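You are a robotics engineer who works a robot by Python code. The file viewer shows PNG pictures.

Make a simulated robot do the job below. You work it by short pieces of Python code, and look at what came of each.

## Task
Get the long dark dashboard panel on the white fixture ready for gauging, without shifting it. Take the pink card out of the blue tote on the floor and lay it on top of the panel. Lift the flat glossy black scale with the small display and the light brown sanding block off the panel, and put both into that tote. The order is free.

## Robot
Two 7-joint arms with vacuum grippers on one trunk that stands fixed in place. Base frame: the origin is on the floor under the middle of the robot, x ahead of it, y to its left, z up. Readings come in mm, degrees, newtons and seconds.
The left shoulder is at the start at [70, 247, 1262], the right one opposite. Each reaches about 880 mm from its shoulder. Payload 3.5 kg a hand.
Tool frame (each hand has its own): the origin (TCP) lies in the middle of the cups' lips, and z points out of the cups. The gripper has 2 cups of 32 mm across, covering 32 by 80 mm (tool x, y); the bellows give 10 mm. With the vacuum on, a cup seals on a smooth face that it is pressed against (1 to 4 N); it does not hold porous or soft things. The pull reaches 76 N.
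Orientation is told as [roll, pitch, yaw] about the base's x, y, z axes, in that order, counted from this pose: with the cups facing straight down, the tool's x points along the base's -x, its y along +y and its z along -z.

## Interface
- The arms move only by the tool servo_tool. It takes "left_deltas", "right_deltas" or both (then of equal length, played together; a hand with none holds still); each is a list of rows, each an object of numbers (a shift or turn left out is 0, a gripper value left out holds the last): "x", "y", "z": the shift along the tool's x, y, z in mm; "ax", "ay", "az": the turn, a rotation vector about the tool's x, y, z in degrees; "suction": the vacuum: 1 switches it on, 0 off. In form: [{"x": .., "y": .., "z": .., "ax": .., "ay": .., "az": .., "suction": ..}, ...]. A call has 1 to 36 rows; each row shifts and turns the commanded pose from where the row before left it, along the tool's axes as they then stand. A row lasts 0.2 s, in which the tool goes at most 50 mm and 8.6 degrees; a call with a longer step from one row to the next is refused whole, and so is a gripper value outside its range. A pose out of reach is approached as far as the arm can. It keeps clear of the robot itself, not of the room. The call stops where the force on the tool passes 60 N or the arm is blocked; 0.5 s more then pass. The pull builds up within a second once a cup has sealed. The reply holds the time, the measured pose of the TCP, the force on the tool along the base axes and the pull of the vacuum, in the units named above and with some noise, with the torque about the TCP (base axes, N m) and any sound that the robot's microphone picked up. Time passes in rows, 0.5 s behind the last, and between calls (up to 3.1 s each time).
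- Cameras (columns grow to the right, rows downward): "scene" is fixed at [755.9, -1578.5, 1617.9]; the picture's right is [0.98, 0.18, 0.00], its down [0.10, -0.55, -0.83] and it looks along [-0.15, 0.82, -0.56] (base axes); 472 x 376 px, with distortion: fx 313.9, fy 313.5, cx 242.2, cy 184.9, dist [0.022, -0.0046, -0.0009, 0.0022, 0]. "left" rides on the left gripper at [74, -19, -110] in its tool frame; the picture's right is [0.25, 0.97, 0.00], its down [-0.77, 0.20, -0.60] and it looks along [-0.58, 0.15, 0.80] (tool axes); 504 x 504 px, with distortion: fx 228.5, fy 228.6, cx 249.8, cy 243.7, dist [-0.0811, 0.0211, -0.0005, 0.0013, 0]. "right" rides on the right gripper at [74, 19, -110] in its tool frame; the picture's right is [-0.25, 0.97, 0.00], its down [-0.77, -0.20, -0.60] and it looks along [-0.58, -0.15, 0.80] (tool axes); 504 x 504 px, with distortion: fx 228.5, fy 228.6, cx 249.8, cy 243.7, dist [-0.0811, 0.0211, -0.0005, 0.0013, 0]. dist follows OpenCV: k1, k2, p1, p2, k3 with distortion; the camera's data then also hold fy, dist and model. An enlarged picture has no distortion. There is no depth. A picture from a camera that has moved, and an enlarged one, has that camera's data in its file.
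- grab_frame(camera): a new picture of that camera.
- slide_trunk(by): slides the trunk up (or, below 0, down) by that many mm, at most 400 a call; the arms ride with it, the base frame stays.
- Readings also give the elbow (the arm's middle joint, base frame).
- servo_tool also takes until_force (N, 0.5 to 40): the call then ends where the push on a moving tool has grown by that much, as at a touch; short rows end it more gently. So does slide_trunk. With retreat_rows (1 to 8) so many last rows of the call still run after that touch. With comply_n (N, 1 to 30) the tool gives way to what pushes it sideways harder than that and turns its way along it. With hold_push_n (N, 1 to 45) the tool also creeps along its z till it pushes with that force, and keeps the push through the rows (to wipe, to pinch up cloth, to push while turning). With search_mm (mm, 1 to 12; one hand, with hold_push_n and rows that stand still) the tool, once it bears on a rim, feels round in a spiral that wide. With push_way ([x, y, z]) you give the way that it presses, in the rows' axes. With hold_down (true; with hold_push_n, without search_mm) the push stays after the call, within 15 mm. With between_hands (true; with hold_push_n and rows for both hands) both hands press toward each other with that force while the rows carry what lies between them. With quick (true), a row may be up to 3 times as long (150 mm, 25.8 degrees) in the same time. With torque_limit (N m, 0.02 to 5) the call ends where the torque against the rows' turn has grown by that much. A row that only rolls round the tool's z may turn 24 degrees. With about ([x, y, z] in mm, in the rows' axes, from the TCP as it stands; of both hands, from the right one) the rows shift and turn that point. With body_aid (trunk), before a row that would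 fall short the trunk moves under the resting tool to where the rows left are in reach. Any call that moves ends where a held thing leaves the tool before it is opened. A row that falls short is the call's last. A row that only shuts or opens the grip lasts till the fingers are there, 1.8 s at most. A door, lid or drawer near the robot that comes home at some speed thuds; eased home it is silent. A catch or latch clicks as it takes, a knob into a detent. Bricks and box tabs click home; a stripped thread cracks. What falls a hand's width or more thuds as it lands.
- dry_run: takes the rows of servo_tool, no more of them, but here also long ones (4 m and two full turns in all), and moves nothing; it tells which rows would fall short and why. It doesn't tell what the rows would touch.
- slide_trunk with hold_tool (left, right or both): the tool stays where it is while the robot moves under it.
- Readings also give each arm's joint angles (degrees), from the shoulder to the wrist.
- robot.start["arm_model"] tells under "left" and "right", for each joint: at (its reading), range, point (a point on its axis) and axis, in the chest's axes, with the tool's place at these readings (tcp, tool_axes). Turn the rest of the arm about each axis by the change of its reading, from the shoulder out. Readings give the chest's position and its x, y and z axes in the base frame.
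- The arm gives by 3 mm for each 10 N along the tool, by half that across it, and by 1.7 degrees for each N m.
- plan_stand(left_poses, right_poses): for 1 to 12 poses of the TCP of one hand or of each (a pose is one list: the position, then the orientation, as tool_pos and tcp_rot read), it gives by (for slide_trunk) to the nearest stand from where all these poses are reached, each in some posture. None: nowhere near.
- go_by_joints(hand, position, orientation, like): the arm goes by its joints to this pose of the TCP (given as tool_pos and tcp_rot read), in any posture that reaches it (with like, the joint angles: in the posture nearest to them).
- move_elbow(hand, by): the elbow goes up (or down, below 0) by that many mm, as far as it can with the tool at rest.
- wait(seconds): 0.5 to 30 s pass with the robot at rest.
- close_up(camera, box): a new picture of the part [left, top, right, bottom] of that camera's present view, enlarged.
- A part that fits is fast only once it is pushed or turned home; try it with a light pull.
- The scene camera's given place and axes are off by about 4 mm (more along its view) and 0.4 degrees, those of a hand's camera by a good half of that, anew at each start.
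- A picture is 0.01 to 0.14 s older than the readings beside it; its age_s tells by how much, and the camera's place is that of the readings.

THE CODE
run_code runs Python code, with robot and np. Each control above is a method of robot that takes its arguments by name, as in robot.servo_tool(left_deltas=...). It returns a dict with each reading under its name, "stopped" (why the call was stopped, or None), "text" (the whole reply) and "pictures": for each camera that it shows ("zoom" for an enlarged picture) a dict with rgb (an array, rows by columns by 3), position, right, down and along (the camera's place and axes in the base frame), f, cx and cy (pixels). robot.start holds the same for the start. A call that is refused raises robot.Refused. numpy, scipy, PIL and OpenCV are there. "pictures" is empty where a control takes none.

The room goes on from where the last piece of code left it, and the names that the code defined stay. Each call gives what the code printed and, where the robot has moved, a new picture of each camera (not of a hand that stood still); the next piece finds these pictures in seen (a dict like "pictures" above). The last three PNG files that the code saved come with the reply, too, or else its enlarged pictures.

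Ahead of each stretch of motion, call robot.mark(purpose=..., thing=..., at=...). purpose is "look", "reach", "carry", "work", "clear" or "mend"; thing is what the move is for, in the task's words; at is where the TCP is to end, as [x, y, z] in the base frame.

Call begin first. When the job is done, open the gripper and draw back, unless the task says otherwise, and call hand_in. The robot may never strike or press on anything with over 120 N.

Request:
begin()

```text
The code runs in /workdir/runs/start0.
clock: 0.0
left_tool_pos: [457.2, -32.1, 1283.1]
left_tcp_rot: [0.0, 0.0, 0.0]
left_contact_force: [-0.2, -0.5, 0.0]
left_moment: [0.0, 0.01, 0.03]
left_pull: 0.0
left_joint angles: [147.2, -3.6, 62.1, 86.8, 60.9, -58.7, 1.5]
left_elbow: [274.8, 200.0, 1553.0]
right_tool_pos: [437.9, -460.1, 1245.9]
right_tcp_rot: [-0.1, 0.1, 0.0]
right_contact_force: [-0.1, 0.4, -0.4]
right_moment: [0.03, 0.03, -0.01]
right_pull: 0.1
right_joint angles: [148.5, -7.2, -59.4, 104.6, -52.8, -50.8, -8.6]
right_elbow: [270.6, -228.1, 1557.9]
trunk travel left (down, up): [-757.0, 83.0]
chest position: [-0.8, -0.9, 1261.6]
chest axes: [[1.0, 0.0, -0.0001], [0.0, 1.0, 0.0001], [0.0001, -0.0001, 1.0]]
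at 0 s; pictures: scene, right, left
```

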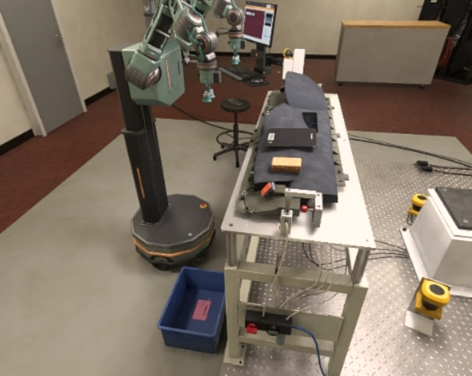

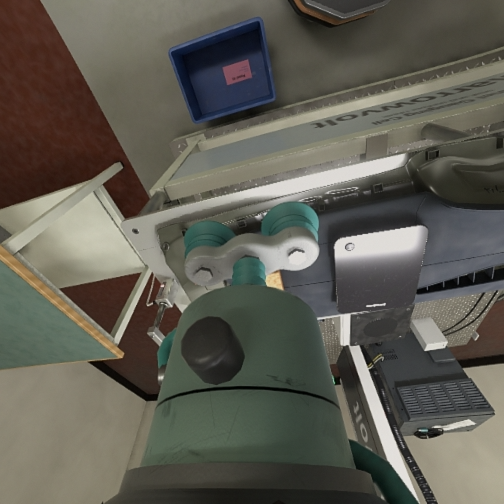

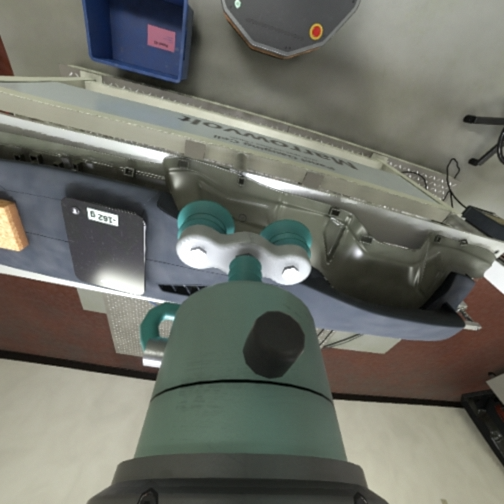

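```python
from PIL import Image
import cv2
print(robot.start.keys())
print(robot.start["arm_model"])
for k,p in robot.start["pictures"].items():
    print(k,{a:(b if a!='rgb' else b.shape) for a,b in p.items()})
z1=robot.close_up(camera="scene",box=[220,60,370,210])
z2=robot.close_up(camera="scene",box=[145,255,245,355])
print({a:(b if a!='rgb' else b.shape) for a,b in z1['pictures']['zoom'].items()})
```

```text
dict_keys(['stopped', 'text', 'clock', 'left_tool_pos', 'left_tcp_rot', 'left_contact_force', 'left_moment', 'left_pull', 'left_joint angles', 'left_elbow', 'right_tool_pos', 'right_tcp_rot', 'right_contact_force', 'right_moment', 'right_pull', 'right_joint angles', 'right_elbow', 'trunk travel left (down, up)', 'chest position', 'chest axes', 'pictures', 'arm_model'])
{'left': {'at': [147.24, -3.58, 62.05, 86.81, 60.86, -58.73, 1.46], 'range': [[-66.0, 170.0], [-23.0, 147.0], [-147.0, 147.0], [2.0, 144.0], [-84.0, 84.0], [-115.0, 115.0], [-172.0, 172.0]], 'point': [[69.8, 174.3, 0.1], [69.8, 246.8, 0.1], [127.7, 240.2, 90.0], [274.0, 197.2, 290.6], [391.0, -29.5, 252.5], [457.4, -31.2, 212.2], [457.4, -31.2, 157.2]], 'axis': [[0.0, -1.0, 0.0001], [-0.8411, 0.0001, 0.5409], [-0.5399, 0.0623, -0.8394], [0.7588, 0.4677, -0.4533], [0.5188, -0.0131, 0.8548], [-0.0254, -0.9997, 0.0001], [-0.0001, 0.0001, 1.0]], 'slides': [False, False, False, False, False, False, False], 'tcp': [457.4, -31.2, 22.2], 'tool_axes': [[-1.0, 0.0, -0.0001], [0.0, 1.0, -0.0001], [0.0001, -0.0001, -1.0]]}, 'right': {'at': [148.54, -7.16, -59.38, 104.57, -52.8, -50.83, -8.59], 'range': [[-66.0, 170.0], [-23.0, 147.0], [-147.0, 147.0], [2.0, 144.0], [-84.0, 84.0], [-115.0, 115.0], [-172.0, 172.0]], 'point': [[69.8, -174.1, 0.1], [69.8, -246.6, 0.1], [125.3, -233.2, 90.8], [270.0, -228.6, 297.1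], [377.6, -451.1, 223.5], [437.2, -460.2, 174.4], [437.2, -460.2, 119.4]], 'axis': [[0.0, -1.0, 0.0001], [0.8531, -0.0001, -0.5218], [0.5177, 0.1247, 0.8464], [0.701, 0.5053, -0.5032], [-0.6245, 0.0942, -0.7754], [-0.1495, -0.9888, 0.0003], [0.0001, -0.0003, -1.0]], 'slides': [False, False, False, False, False, False, False], 'tcp': [437.2, -460.2, -15.6], 'tool_axes': [[-1.0, 0.0001, -0.0001], [0.0001, 1.0, -0.0003], [0.0001, -0.0003, -1.0]]}}
scene {'position': array([  755.9, -1578.5,  1617.9]), 'right': array([0.9845, 0.1756, 0.    ]), 'down': array([ 0.0975, -0.5469, -0.8315]), 'along': array([-0.146 ,  0.8186, -0.5555]), 'f': 313.9, 'cx': 242.2, 'cy': 184.9, 'fy': 313.5, 'dist': array([ 0.022 , -0.0046, -0.0009,  0.0022,  0.    ]), 'model': 'radial', 'age_s': 0.073, 'rgb': (376, 472, 3)}
right {'position': array([ 363. , -441.7, 1355.5]), 'right': array([0.2523, 0.9677, 0.    ]), 'down': array([ 0.7708, -0.2009,  0.6046]), 'along': array([ 0.5851, -0.1525, -0.7965]), 'f': 228.5, 'cx': 249.8, 'cy': 243.7, 'fy': 228.6, 'dist': array([-0.0811,  0.0211, -0.0005,  0.0013,  0.    ]), 'model': 'radial', 'age_s': 0.029, 'rgb': (504, 504, 3)}
left {'position': array([ 383.4,  -51.4, 1394. ]), 'right': array([-2.527e-01,  9.675e-01,  3.000e-04]), 'down': array([0.7719, 0.2014, 0.6031]), 'along': array([ 0.5834,  0.1526, -0.7976]), 'f': 228.5, 'cx': 249.8, 'cy': 243.7, 'fy': 228.6, 'dist': array([-0.0811,  0.0211, -0.0005,  0.0013,  0.    ]), 'model': 'radial', 'age_s': 0.023, 'rgb': (504, 504, 3)}
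{'position': array([  755.9, -1578.5,  1617.9]), 'right': array([0.9845, 0.1756, 0.    ]), 'down': array([ 0.0975, -0.5469, -0.8315]), 'along': array([-0.146 ,  0.8186, -0.5555]), 'f': 788.8, 'cx': 104.3, 'cy': 312.9, 'age_s': 0.073, 'rgb': (376, 472, 3)}
at 0 s; pictures: 002_zoom.png, 003_zoom.png
```

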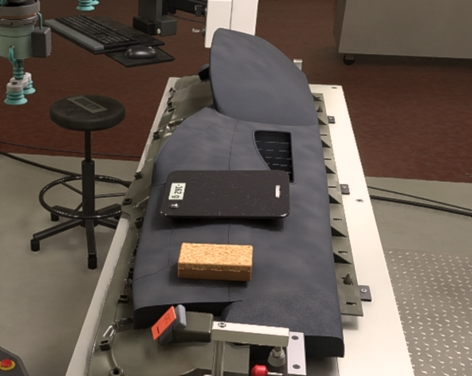

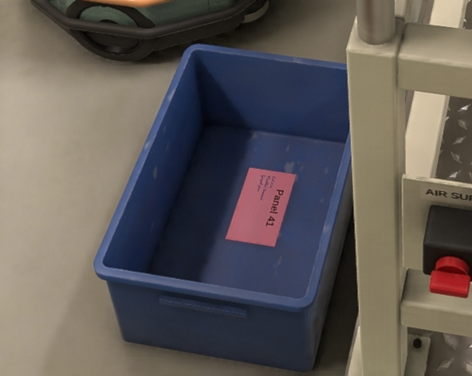

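```python
Z={}
def zoom(name,cam,box):
    r=robot.close_up(camera=cam,box=box)
    p=r['pictures']['zoom']; Z[name]=p
    im=Image.fromarray(p['rgb']); im=im.resize((im.width*2,im.height*2),Image.BICUBIC); im.save(name+'.png')
    return p
zoom('s1','scene',[255,120,330,180])
zoom('r1','right',[255,190,445,380])
zoom('l1','left',[0,150,170,320])
```

```text
at 0 s; pictures: s1.png, r1.png, l1.png
```

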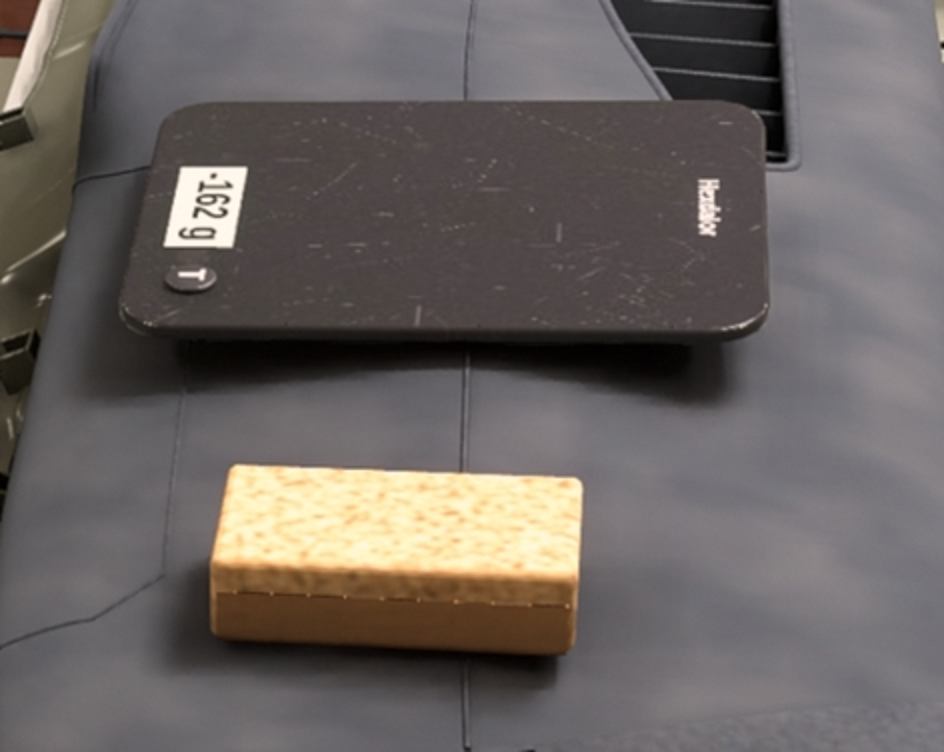

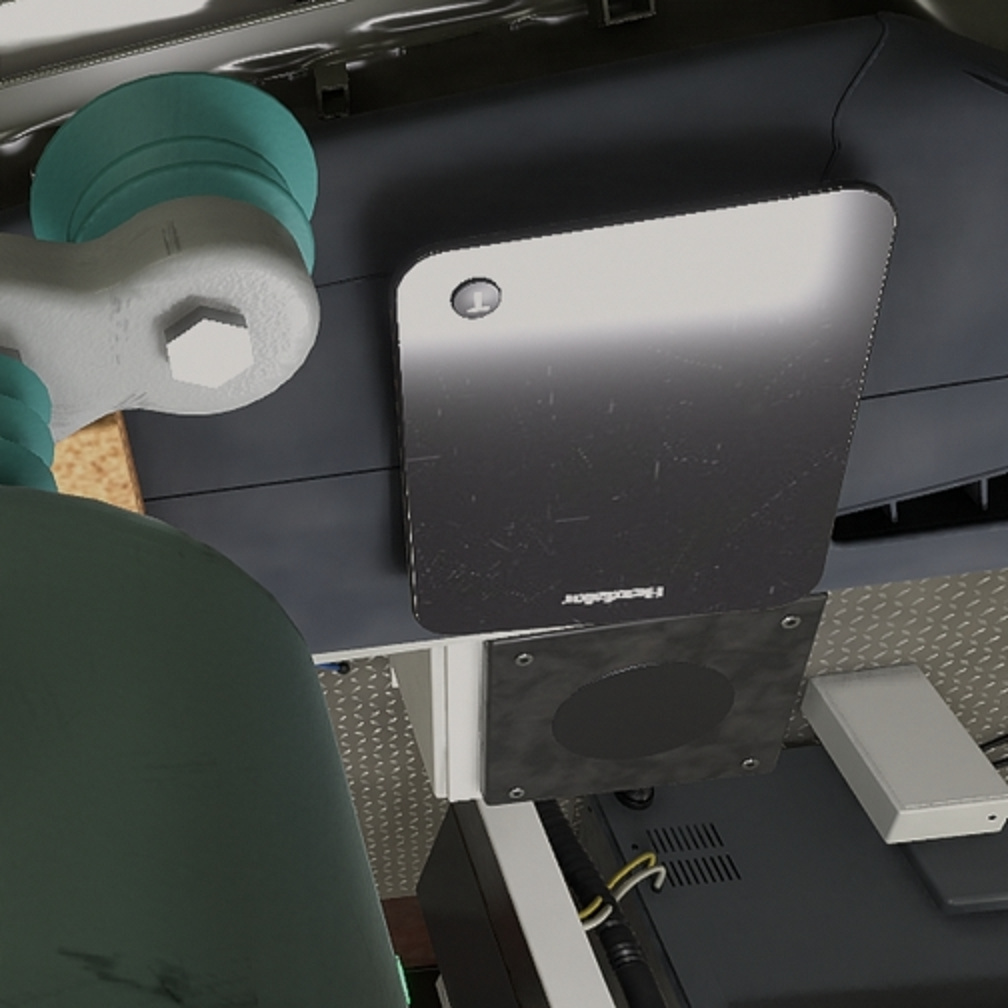

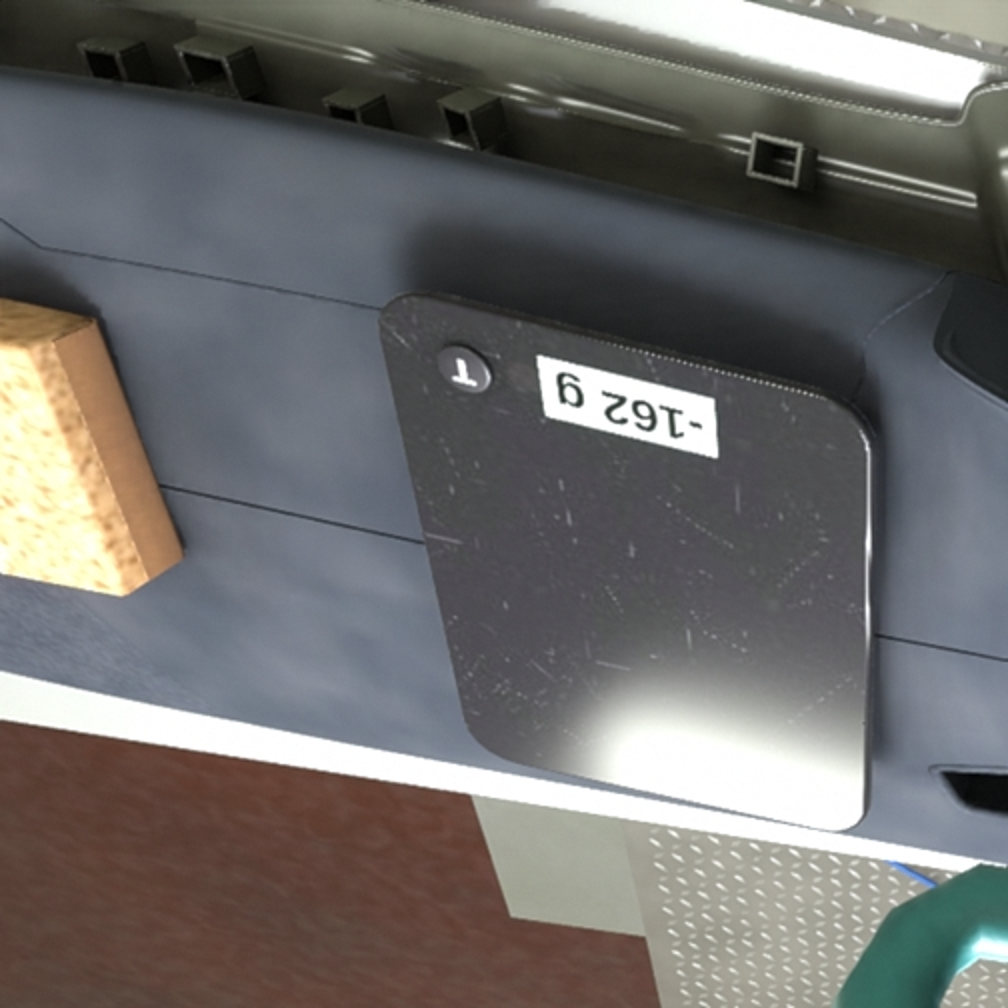

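```python
def ray(p,u,v,s=1):
    if s!=1:
        u=(u+0.5)/s-0.5; v=(v+0.5)/s-0.5
    if 'dist' in p:
        K=np.array([[p['f'],0,p['cx']],[0,p['fy'],p['cy']],[0,0,1]])
        x,y=cv2.undistortPoints(np.array([[[u,v]]],float),K,np.array(p['dist']))[0,0]
    else:
        x=(u-p['cx'])/p['f']; y=(v-p['cy'])/p.get('fy',p['f'])
    d=x*np.array(p['right'])+y*np.array(p['down'])+np.array(p['along'])
    return np.array(p['position'],float),d/np.linalg.norm(d)
def tri(*rays):
    A=np.zeros((3,3));b=np.zeros(3)
    for o,d in rays:
        M=np.eye(3)-np.outer(d,d);A+=M;b+=M@o
    X=np.linalg.solve(A,b)
    return X.round(1),[round(float(np.linalg.norm(np.cross(X-o,d))),1) for o,d in rays]
def atz(r,z):
    o,d=r; return (o+d*(z-o[2])/d[2]).round(1)
def proj(p,X,s=1):
    X=np.array(X,float)-p['position']
    x=X@p['right']/(X@p['along']);y=X@p['down']/(X@p['along'])
    if 'dist' in p:
        k1,k2,p1,p2,k3=p['dist'];r2=x*x+y*y;k=1+k1*r2+k2*r2*r2
        x,y=x*k+2*p1*x*y+p2*(r2+2*x*x),y*k+p1*(r2+2*y*y)+2*p2*x*y
    u=p['f']*x+p['cx'];v=p.get('fy',p['f'])*y+p['cy']
    return np.array([(u+.5)*s-.5,(v+.5)*s-.5])
R=lambda n,u,v: ray(Z[n],u,v,2)
print('T',tri(R('s1',191,275),R('r1',477,299),R('l1',464,369)))
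print('logo',tri(R('s1',708,207),R('r1',613,596)))
print('disp',tri(R('s1',164,246),R('l1',537,355)),tri(R('s1',234,247),R('l1',544,416)),tri(R('s1',247,167),R('l1',719,458)),tri(R('s1',179,167),R('l1',715,398)))
print('scratch',tri(R('s1',417,315),R('r1',425,458),R('l1',445,538)))
print('scratch2',tri(R('s1',558,232),R('r1',573,519),R('l1',613,665)))
print('block',tri(R('s1',230,464),R('l1',52,341)),tri(R('s1',583,478),R('l1',122,596)))
zoom('r2','right',[160,5,290,135])
zoom('l2','left',[75,0,205,130])
zoom('s2','scene',[145,260,245,360])
```

```text
T (array([ 662.1, -327.9, 1017.1]), [8.3, 4.9, 3.8])
logo (array([ 835.1, -273.6, 1032.3]), [6.8, 6.8])
disp (array([ 649.9, -306. , 1013.5]), [6.1, 6.1]) (array([ 674.3, -306.5, 1015.5]), [5.9, 5.9]) (array([ 673.6, -245.3, 1019.3]), [6.6, 6.6]) (array([ 649. , -245.5, 1017.2]), [6.6, 6.6])
scratch (array([ 741.3, -349. , 1019.6]), [8.6, 5.0, 3.8])
scratch2 (array([ 786. , -290.8, 1027.7]), [8.7, 5.0, 3.9])
block (array([ 687.1, -466.4, 1014.9]), [4.6, 4.6]) (array([ 797.2, -473.5, 1025.3]), [4.8, 4.8])
at 0 s; pictures: r2.png, l2.png, s2.png
```

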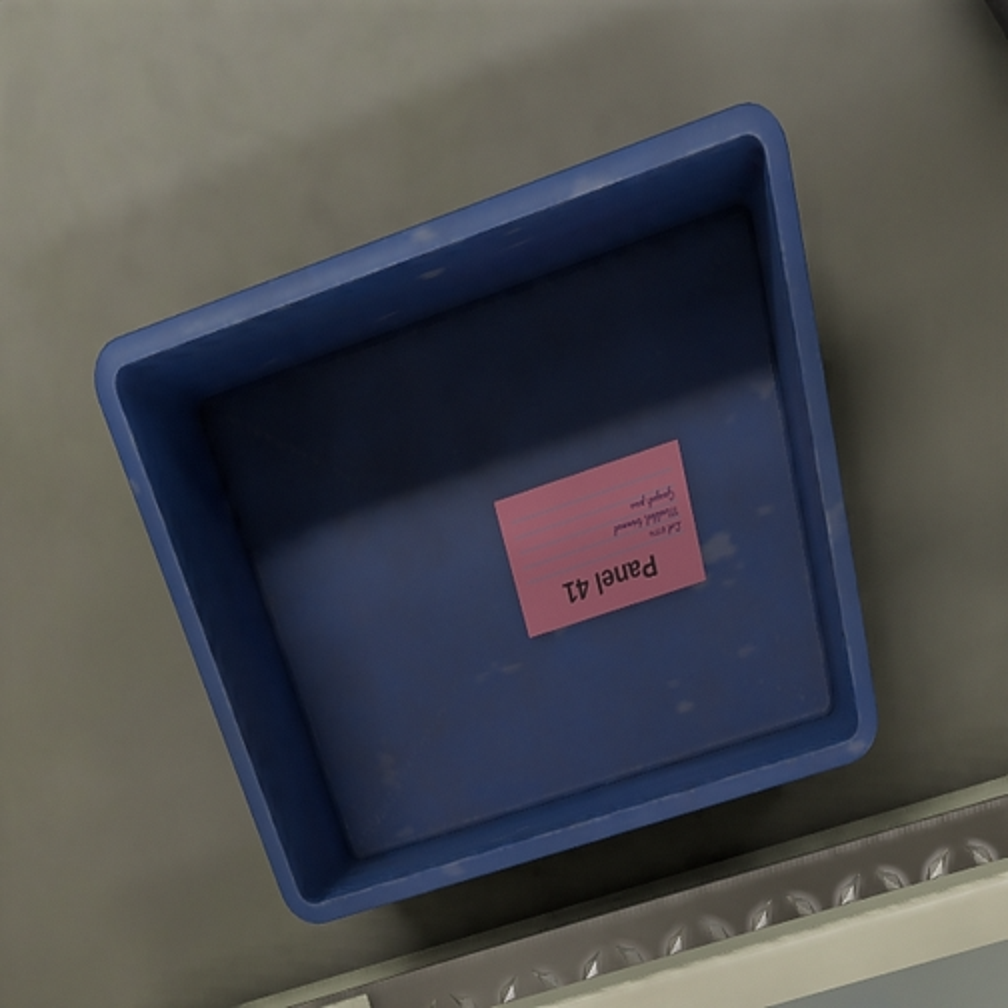

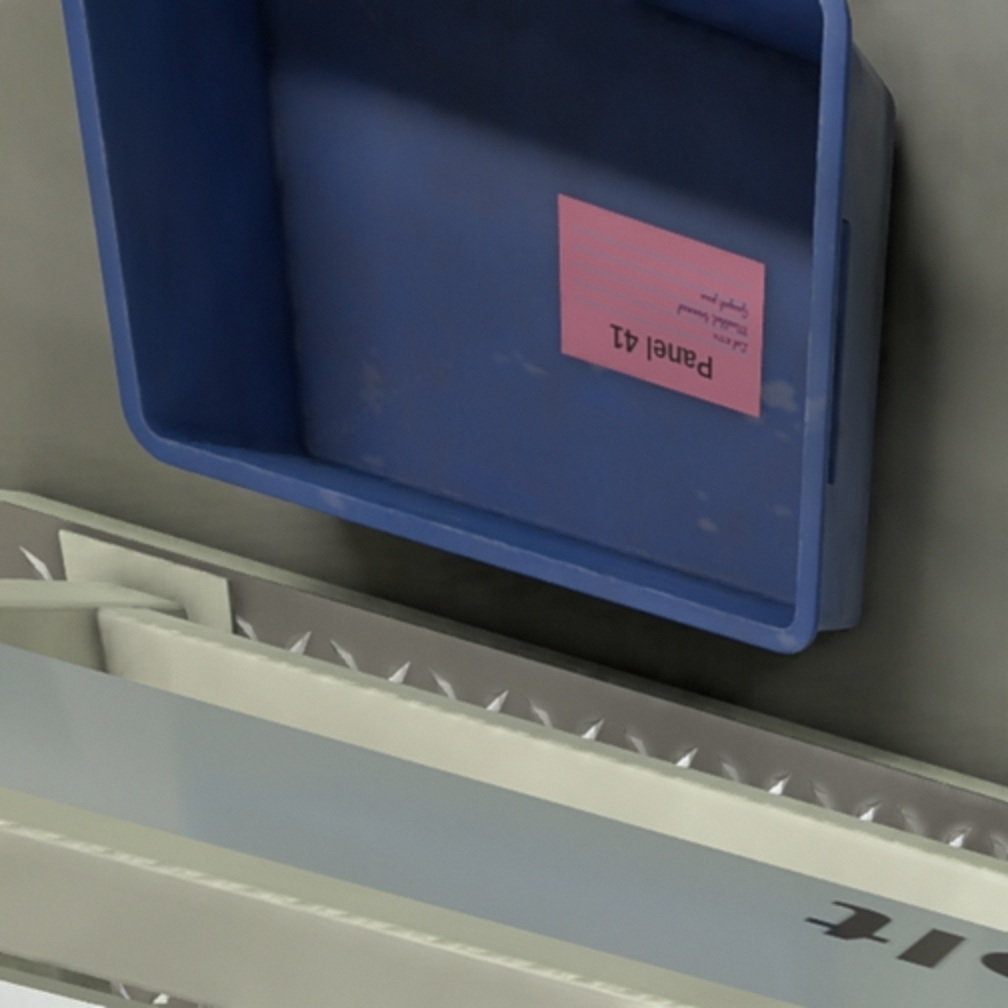

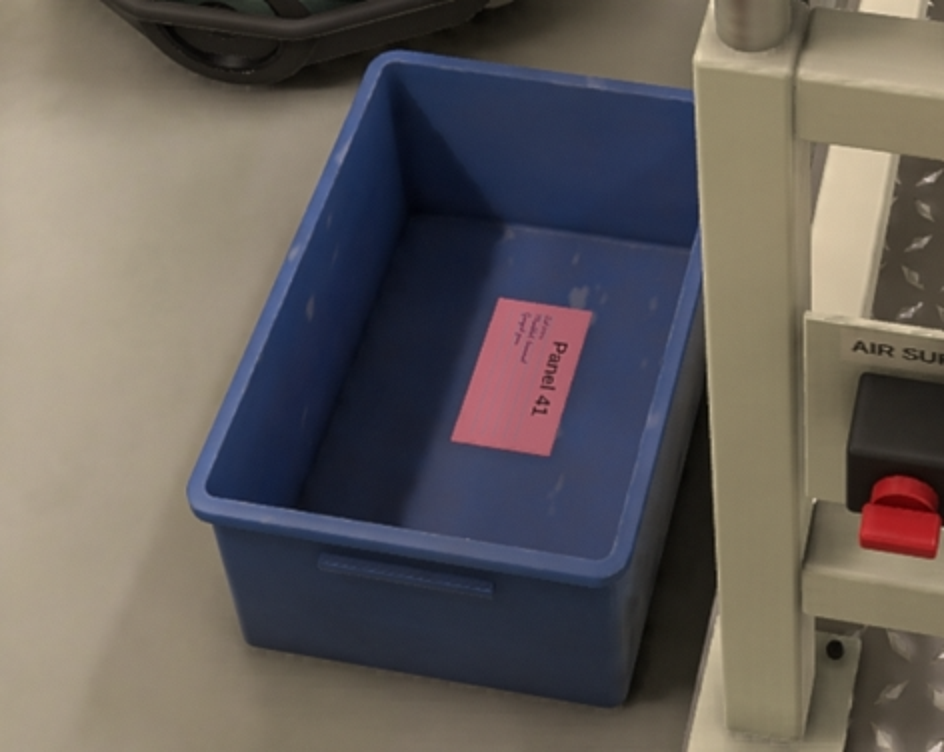

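```python
obs={
'T':[('s1',191,275),('r1',477,299),('l1',464,369)],
'logo':[('s1',708,207),('r1',613,596)],
'd1':[('s1',164,246),('l1',537,355)],'d2':[('s1',234,247),('l1',544,416)],'d3':[('s1',247,167),('l1',719,458)],'d4':[('s1',179,167),('l1',715,398)],
'sc1':[('s1',417,315),('r1',425,458),('l1',445,538)],
'sc2':[('s1',558,232),('r1',573,519),('l1',613,665)],
'b1':[('s1',230,464),('l1',52,341)],'b2':[('s1',583,478),('l1',122,596)],
'c1':[('s2',451,441),('r2',495,502),('l2',558,194)],
'c2':[('s2',550,456),('r2',530,638),('l2',562,353)],
'c3':[('s2',592,311),('r2',706,580),('l2',759,417)],
'c4':[('s2',498,297),('r2',678,439),('l2',765,265)],
'spot':[('r2',685,707),('l2',707,525)],
'rimNL':[('s2',607,559),('r2',307,903),('l2',155,435)],
'rimFR':[('r2',855,733),('l2',795,627)],
'rimFL':[('s2',388,65),('r2',757,137)],
'rimNLL':[('s2',207,492),('r2',118,373)],
}
for k,o in obs.items(): print(k,tri(*[R(*a) for a in o]))
print('hand only')
for k,o in obs.items():
    o=[a for a in o if a[0][0]!='s']
    if len(o)>1: print(k,tri(*[R(*a) for a in o]))
from scipy.optimize import least_squares
from scipy.spatial.transform import Rotation as Rot
def corr(r,c):
    o,d=r; return o+c[:3],Rot.from_rotvec(np.radians(c[3:])).apply(d)
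keys=list(obs)
def res(x):
    C={'s':x[:6],'r':x[6:12],'l':x[12:18]};P=x[18:].reshape(-1,3);out=[]
    for k,X in zip(keys,P):
        for a in obs[k]:
            o,d=corr(R(*a),C[a[0][0]]);v=X-o;v/=np.linalg.norm(v)
            sig=(2 if k[0] not in 'rb' else 5)/2/Z[a[0]]['f']
            out+=list(np.cross(v,d)/sig)
    out+=list(x[:3]/4)+list(x[3:6]/.4)+list(x[6:9]/2.2)+list(x[9:12]/.25)+list(x[12:15]/2.2)+list(x[15:18]/.25)
    for k in ['c1','c2','c3','c4']: out.append((P[keys.index(k)][2]-6)/6)
    return np.array(out)
x0=np.r_[np.zeros(18),np.concatenate([tri(*[R(*a) for a in obs[k]])[0] for k in keys])]
s=least_squares(res,x0);print(s.cost,s.x[:18].reshape(3,6).round(2))
CC={'s':s.x[:6],'r':s.x[6:12],'l':s.x[12:18]}
PP=dict(zip(keys,s.x[18:].reshape(-1,3)))
for k in keys: print(k,PP[k].round(1))
RC=lambda n,u,v: corr(R(n,u,v),CC[n[0]])
```

```text
T (array([ 662.1, -327.9, 1017.1]), [8.3, 4.9, 3.8])
logo (array([ 835.1, -273.6, 1032.3]), [6.8, 6.8])
d1 (array([ 649.9, -306. , 1013.5]), [6.1, 6.1])
d2 (array([ 674.3, -306.5, 1015.5]), [5.9, 5.9])
d3 (array([ 673.6, -245.3, 1019.3]), [6.6, 6.6])
d4 (array([ 649. , -245.5, 1017.2]), [6.6, 6.6])
sc1 (array([ 741.3, -349. , 1019.6]), [8.6, 5.0, 3.8])
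sc2 (array([ 786. , -290.8, 1027.7]), [8.7, 5.0, 3.9])
b1 (array([ 687.1, -466.4, 1014.9]), [4.6, 4.6])
b2 (array([ 797.2, -473.5, 1025.3]), [4.8, 4.8])
c1 (array([ 288.8, -568. ,  -21.5]), [5.7, 6.4, 5.3])
c2 (array([ 366.4, -567.6,  -20.3]), [5.6, 5.8, 4.8])
c3 (array([ 365.6, -438.7,  -20.1]), [6.4, 6.2, 5.0])
c4 (array([ 288.1, -438.6,  -21.3]), [6.8, 6.5, 5.5])
spot (array([ 434.4, -465.2,   10.8]), [1.5, 1.5])
rimNL (array([ 466.2, -741.2,  156.7]), [6.3, 3.6, 5.0])
rimFR (array([ 465.7, -362.2,  172.4]), [0.9, 0.9])
rimFL (array([ 184. , -360.9,  141. ]), [4.1, 4.1])
rimNLL (array([ 186.4, -739.2,  147.5]), [2.6, 2.6])
hand only
T (array([ 662.9, -325.7, 1022.1]), [0.1, 0.1])
sc1 (array([ 742.1, -346.8, 1024.4]), [0.1, 0.1])
sc2 (array([ 786.5, -288.9, 1032.6]), [0.1, 0.1])
c1 (array([ 293.3, -558.5,   14.3]), [1.7, 1.7])
c2 (array([ 368.9, -559.3,   11.1]), [1.5, 1.5])
c3 (array([ 368.5, -433. ,   11.6]), [1.4, 1.4])
c4 (array([ 293. , -432.6,   12.1]), [1.7, 1.7])
spot (array([ 434.4, -465.2,   10.8]), [1.5, 1.5])
rimNL (array([ 467.9, -734. ,  172. ]), [2.1, 2.1])
rimFR (array([ 465.7, -362.2,  172.4]), [0.9, 0.9])
2.6192644355753143 [[ 0.06  1.46 -0.4   0.47  0.06 -0.31]
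 [ 0.29 -0.28 -0.19 -0.18 -0.06  0.04]
 [-0.31 -0.16  0.73 -0.08  0.04  0.02]]
T [ 663.  -326.8 1022.6]
logo [ 838.7 -272.1 1037.7]
d1 [ 651.3 -301.9 1021.5]
d2 [ 675.8 -302.7 1023.3]
d3 [ 675.2 -242.  1027.3]
d4 [ 650.5 -242.  1025.5]
sc1 [ 742.3 -348.  1024.5]
sc2 [ 787.5 -290.1 1032.3]
b1 [ 688.5 -461.5 1021.9]
b2 [ 798.8 -470.1 1031.7]
c1 [ 293.1 -564.5    4.5]
c2 [ 369.4 -564.3    4.9]
c3 [ 368.9 -437.3    5.8]
c4 [ 292.6 -437.1    5.7]
spot [ 435.1 -469.7    4.7]
rimNL [ 467.3 -736.1  176.1]
rimFR [ 466.3 -365.8  167.5]
rimFL [ 194.8 -366.1  176. ]
rimNLL [ 195.  -735.5  175.8]
at 0 s; pictures: none, as the robot has not moved
```

```python
P=np.array([PP[k] for k in ['T','logo','d1','d2','d3','d4','sc1','sc2']])
c=P.mean(0);n=np.linalg.svd(P-c)[2][2];n*=np.sign(n[2]);print(n,c,(P-c)@n)
n_s,c_s=n,c
def atp(r,c,n):
    o,d=r;return (o+d*((c-o)@n)/(d@n)).round(1)
print('scale edges')
for a in [('s1',200,102),('s1',715,100),('s1',765,140),('s1',769,295),('s1',720,333),('s1',170,329),('s1',121,295),('s1',160,130),('l1',420,296),('l1',820,396),('l1',872,460),('l1',865,800),('l1',382,335),('l1',465,720),('r1',450,252),('r1',840,190),('r1',895,230),('r1',823,580),('r1',780,607),('r1',450,633),('r1',413,600),('r1',398,300)]:
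    print(a,atp(RC(*a),c,n))
zoom('s3','scene',[262,145,312,185])
zoom('l3','left',[0,185,75,260])
zoom('s4','scene',[205,150,385,290])
```

```text
[-0.07110158 -0.0638393   0.99542408] [ 710.52456696 -290.70327048 1026.83778197] [ 1.5044894   0.49336292 -0.37158144 -0.25394913 -0.1351591  -0.18584084
 -0.93206247 -0.11925935]
scale edges
('s1', 200, 102) [ 652.9 -190.1 1029.2]
('s1', 715, 100) [ 841.5 -187.9 1042.8]
('s1', 765, 140) [ 859.  -219.8 1042. ]
('s1', 769, 295) [ 858.7 -333.7 1034.7]
('s1', 720, 333) [ 842.4 -359.8 1031.8]
('s1', 170, 329) [ 659.5 -361.5 1018.7]
('s1', 121, 295) [ 640.1 -338.2 1018.8]
('s1', 160, 130) [ 640.3 -213.1 1026.8]
('l1', 420, 296) [ 639.4 -337.9 1018.7]
('l1', 820, 396) [ 639.5 -205.7 1027.2]
('l1', 872, 460) [ 660.3 -187.7 1029.9]
('l1', 865, 800) [ 832.9 -189.4 1042.1]
('l1', 382, 335) [ 658.4 -353.7 1019.1]
('l1', 465, 720) [ 837.  -355.4 1031.7]
('r1', 450, 252) [ 640.9 -335.5 1019. ]
('r1', 840, 190) [ 640.6 -208.9 1027.1]
('r1', 895, 230) [ 660.9 -189.1 1029.8]
('r1', 823, 580) [ 841.8 -188.  1042.8]
('r1', 780, 607) [ 857.2 -203.  1042.9]
('r1', 450, 633) [ 854.4 -341.4 1033.9]
('r1', 413, 600) [ 829.  -356.8 1031.1]
('r1', 398, 300) [ 659.  -354.7 1019.1]
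at 0 s; pictures: s3.png, l3.png, s4.png
```

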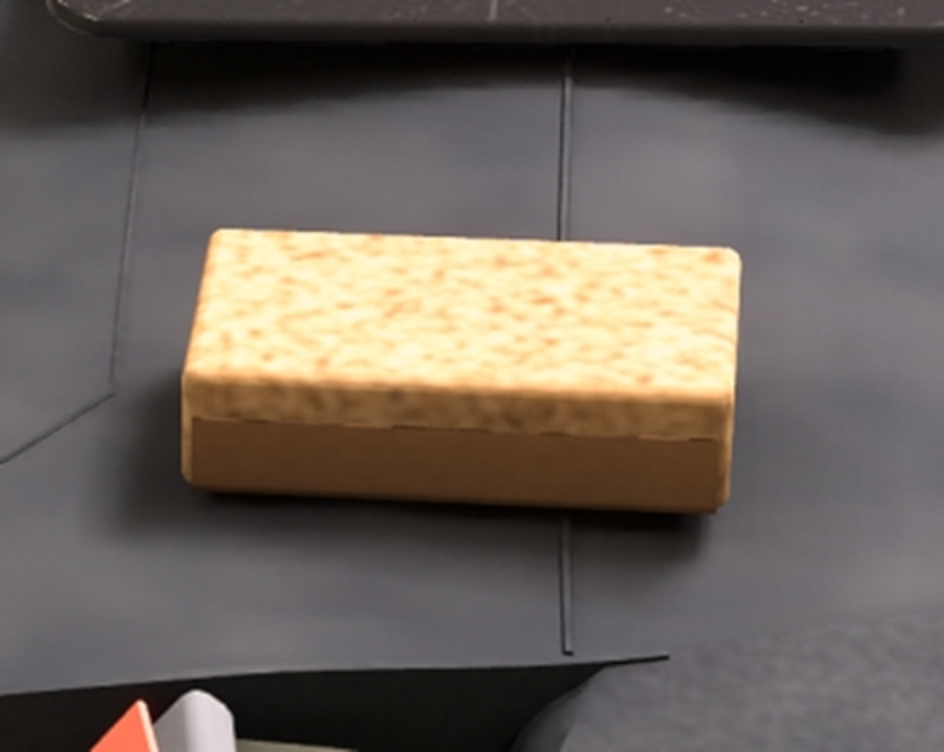

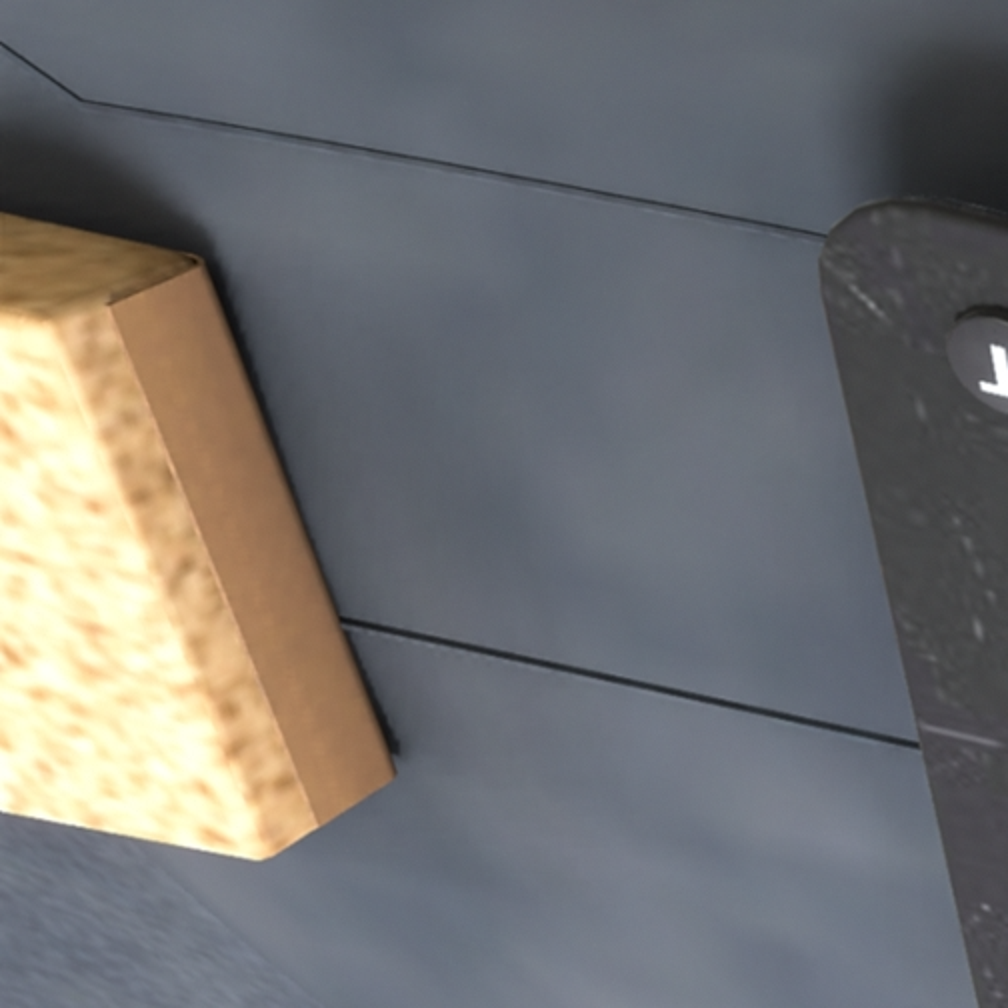

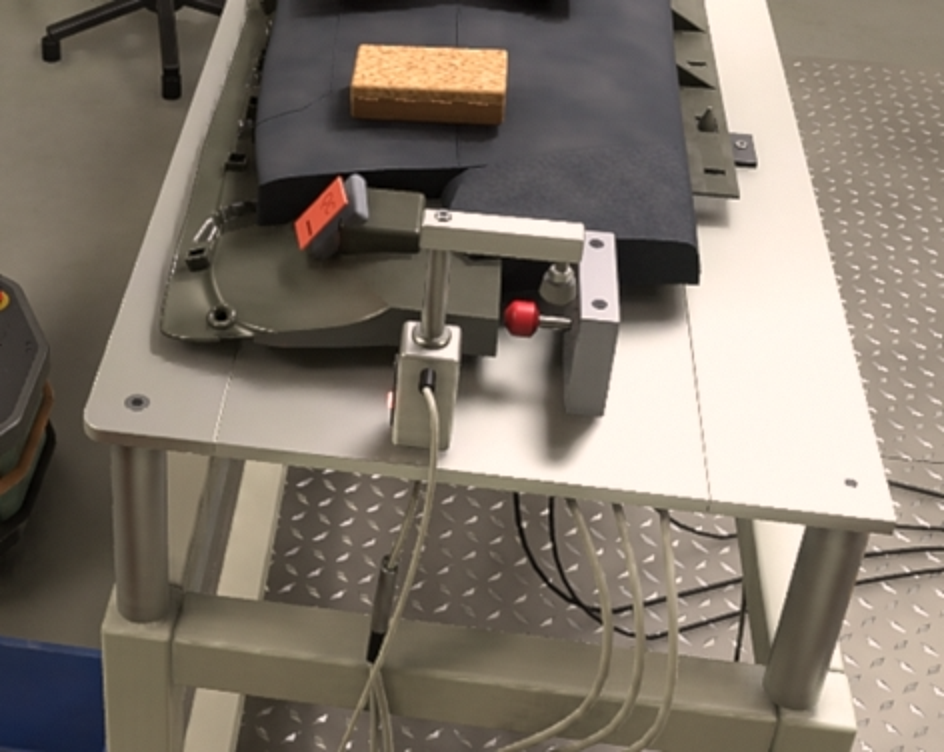

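```python
print(tri(RC('s3',213,229),RC('l3',58,320)),tri(RC('s3',741,250),RC('l3',263,860)))
print('seam bend',tri(RC('s3',113,394),RC('l3',80,100)))
nb=np.array([-0.087,-0.05,1.]);nb/=np.linalg.norm(nb)
for a in [('s3',213,229),('s3',741,250),('s3',733,397),('s3',184,374)]:
    print(atp(RC(*a),PP['b1'],nb))
zoom('r3','right',[105,150,245,290])
zoom('r4','right',[240,60,504,324])
zoom('l4','left',[130,100,504,474])
```

```text
(array([ 689.8, -466.8, 1024.5]), [0.3, 0.3]) (array([ 798.9, -470.1, 1030.9]), [0.5, 0.5])
seam bend (array([ 671.4, -483.4,  991.8]), [0.1, 0.1])
[ 689.3 -462.3 1022. ]
[ 799.3 -470.  1031.1]
[ 798.8 -527.1 1028.2]
[ 688.6 -520.3 1019. ]
at 0 s; pictures: r3.png, r4.png, l4.png
```

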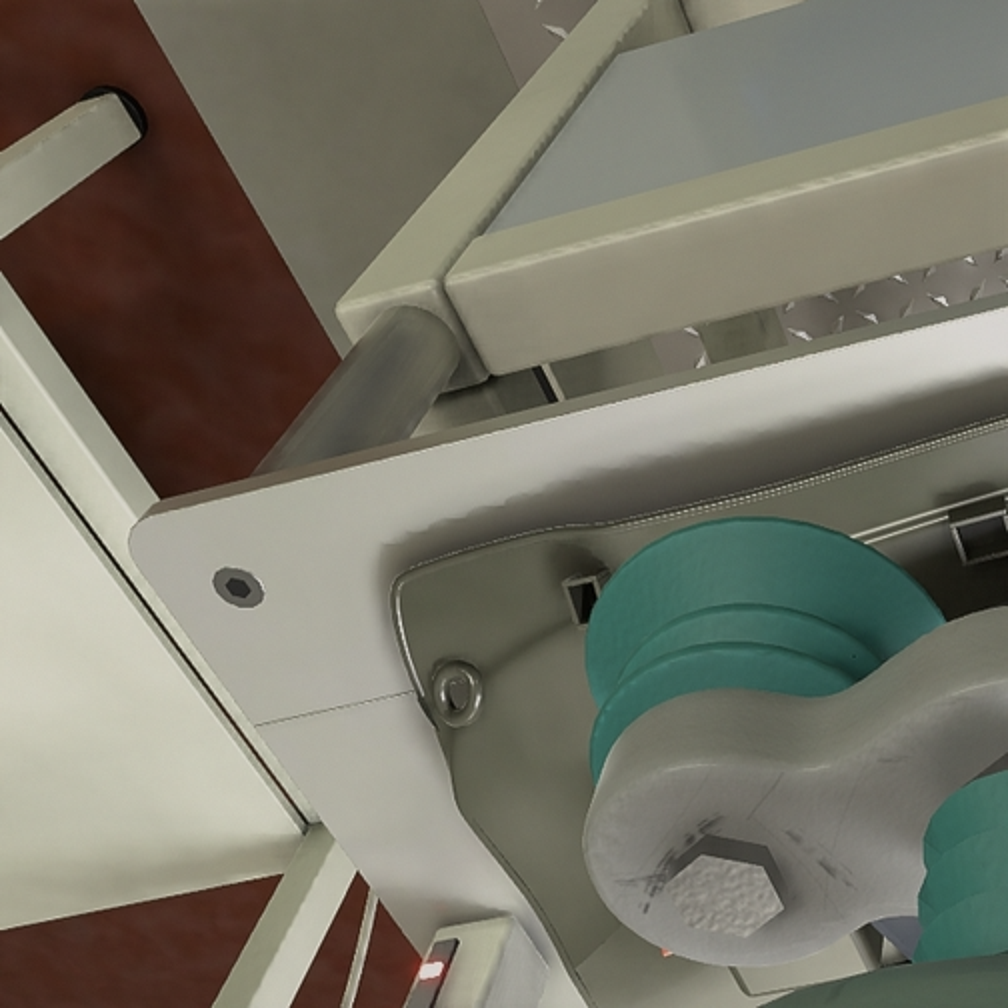

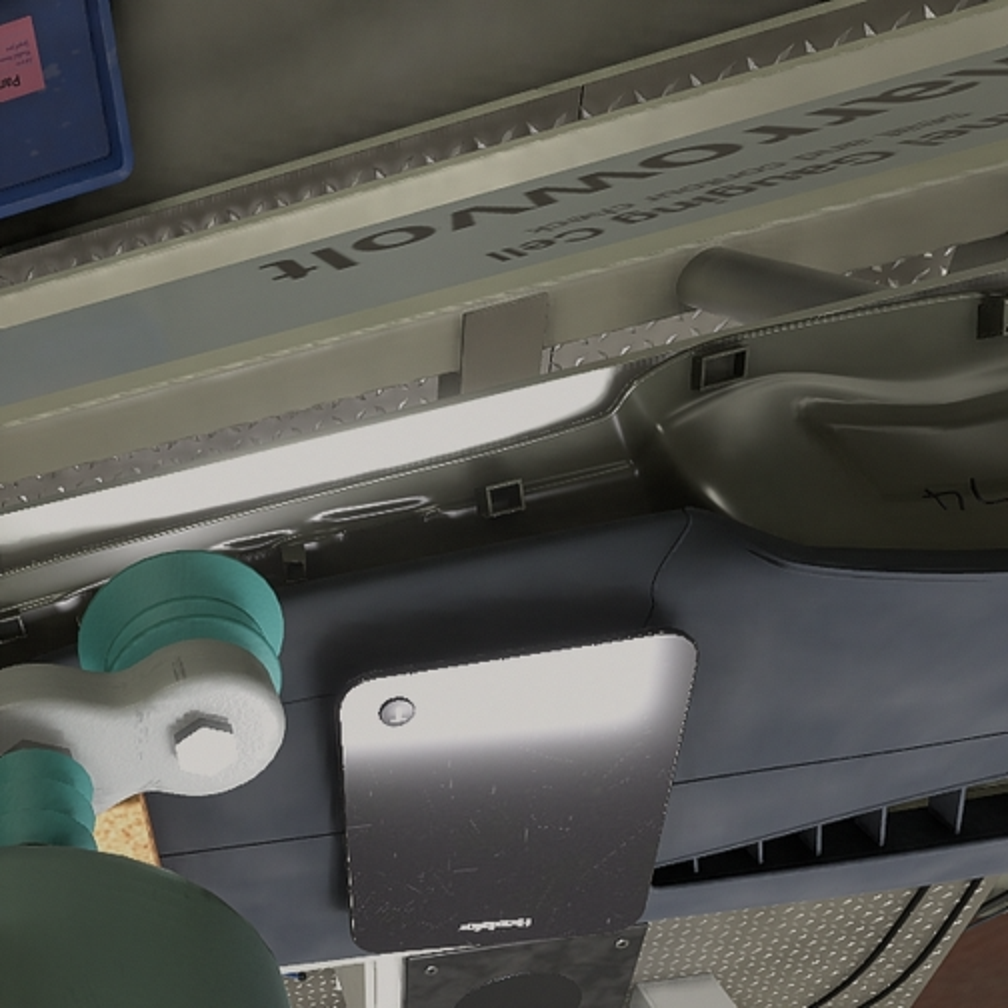

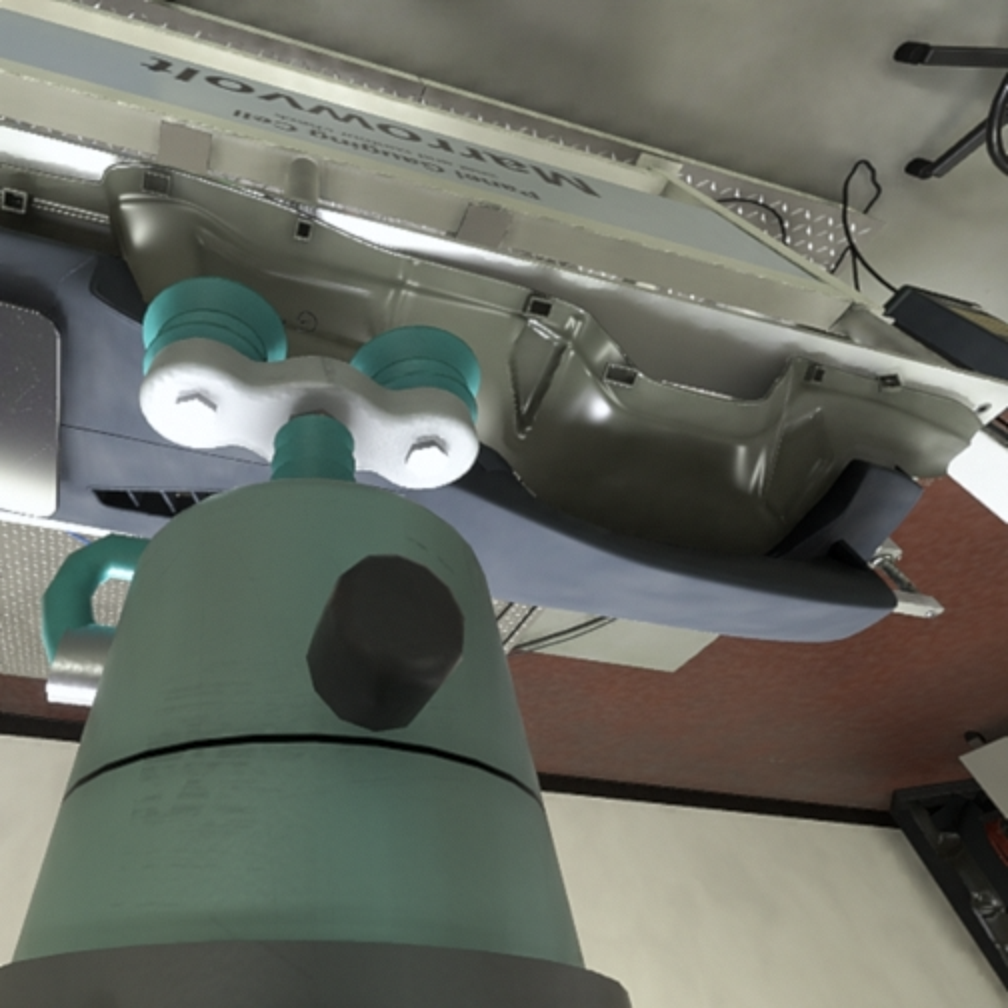

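```python
X,_=tri(RC('s4',137,402),RC('r3',238,587));print('screw',X,_)
zt=X[2]
for a in [('r3',150,520),('r3',1000,308),('r4',620,366),('r3',256,725),('s4',90,430),('s4',895,520),('l4',900,340)]: print(a,atz(RC(*a),zt))
print('frame',tri(RC('s4',105,628),RC('r3',338,305)))
print('tag',tri(RC('r4',463,313),RC('l4',164,121)),tri(RC('r4',549,293),RC('l4',212,131)))
print('panel bulge', tri(RC('r4',722,368),RC('l4',157,183)))
for pos in [[331,-500,5,0,0,0],[331,-500,5,0,0,90],[331,-650,30,0,0,0],[749,-273,1031,0,0,0],[744,-496,1026,0,0,90],[744,-496,1026,0,0,-90]]:
    print(pos,robot.plan_stand(right_poses=[pos])['text'])
for pos in [[331,-500,5,0,0,0],[749,-273,1031,0,0,0],[749,-273,1031,0,0,-90]]:
    print('L',pos,robot.plan_stand(left_poses=[pos])['text'])
zoom('s5','scene',[90,0,290,160])
zoom('s6','scene',[90,130,290,290])
zoom('r5','right',[0,0,300,400])
```

```text
screw [ 580.3 -778.3  919.7] [0.8, 0.8]
('r3', 150, 520) [ 550.5 -791.4  919.7]
('r3', 1000, 308) [ 548.9 -504.   919.7]
('r4', 620, 366) [ 549.7 -183.1  919.7]
('r3', 256, 725) [ 635.8 -804.8  919.7]
('s4', 90, 430) [ 555.8 -810.3  919.7]
('s4', 895, 520) [1041.5 -806.7  919.7]
('l4', 900, 340) [531.3 571.  919.7]
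frame (array([ 557.7, -802.6,  731.1]), [0.3, 0.3])
tag (array([ 564. , -184.8,  731.4]), [0.3, 0.3]) (array([ 560.4, -132.4,  741. ]), [1.7, 1.7])
panel bulge (array([ 555.6, -144.9,  937.3]), [0.1, 0.1])
[331, -500, 5, 0, 0, 0] by: -700.0
[331, -500, 5, 0, 0, 90] by: -700.0
[331, -650, 30, 0, 0, 0] by: -700.0
[749, -273, 1031, 0, 0, 0] by: None
[744, -496, 1026, 0, 0, 90] by: None
[744, -496, 1026, 0, 0, -90] by: None
L [331, -500, 5, 0, 0, 0] by: None
L [749, -273, 1031, 0, 0, 0] by: None
L [749, -273, 1031, 0, 0, -90] by: None
at 0 s; pictures: scene, s5.png, s6.png, r5.png
```

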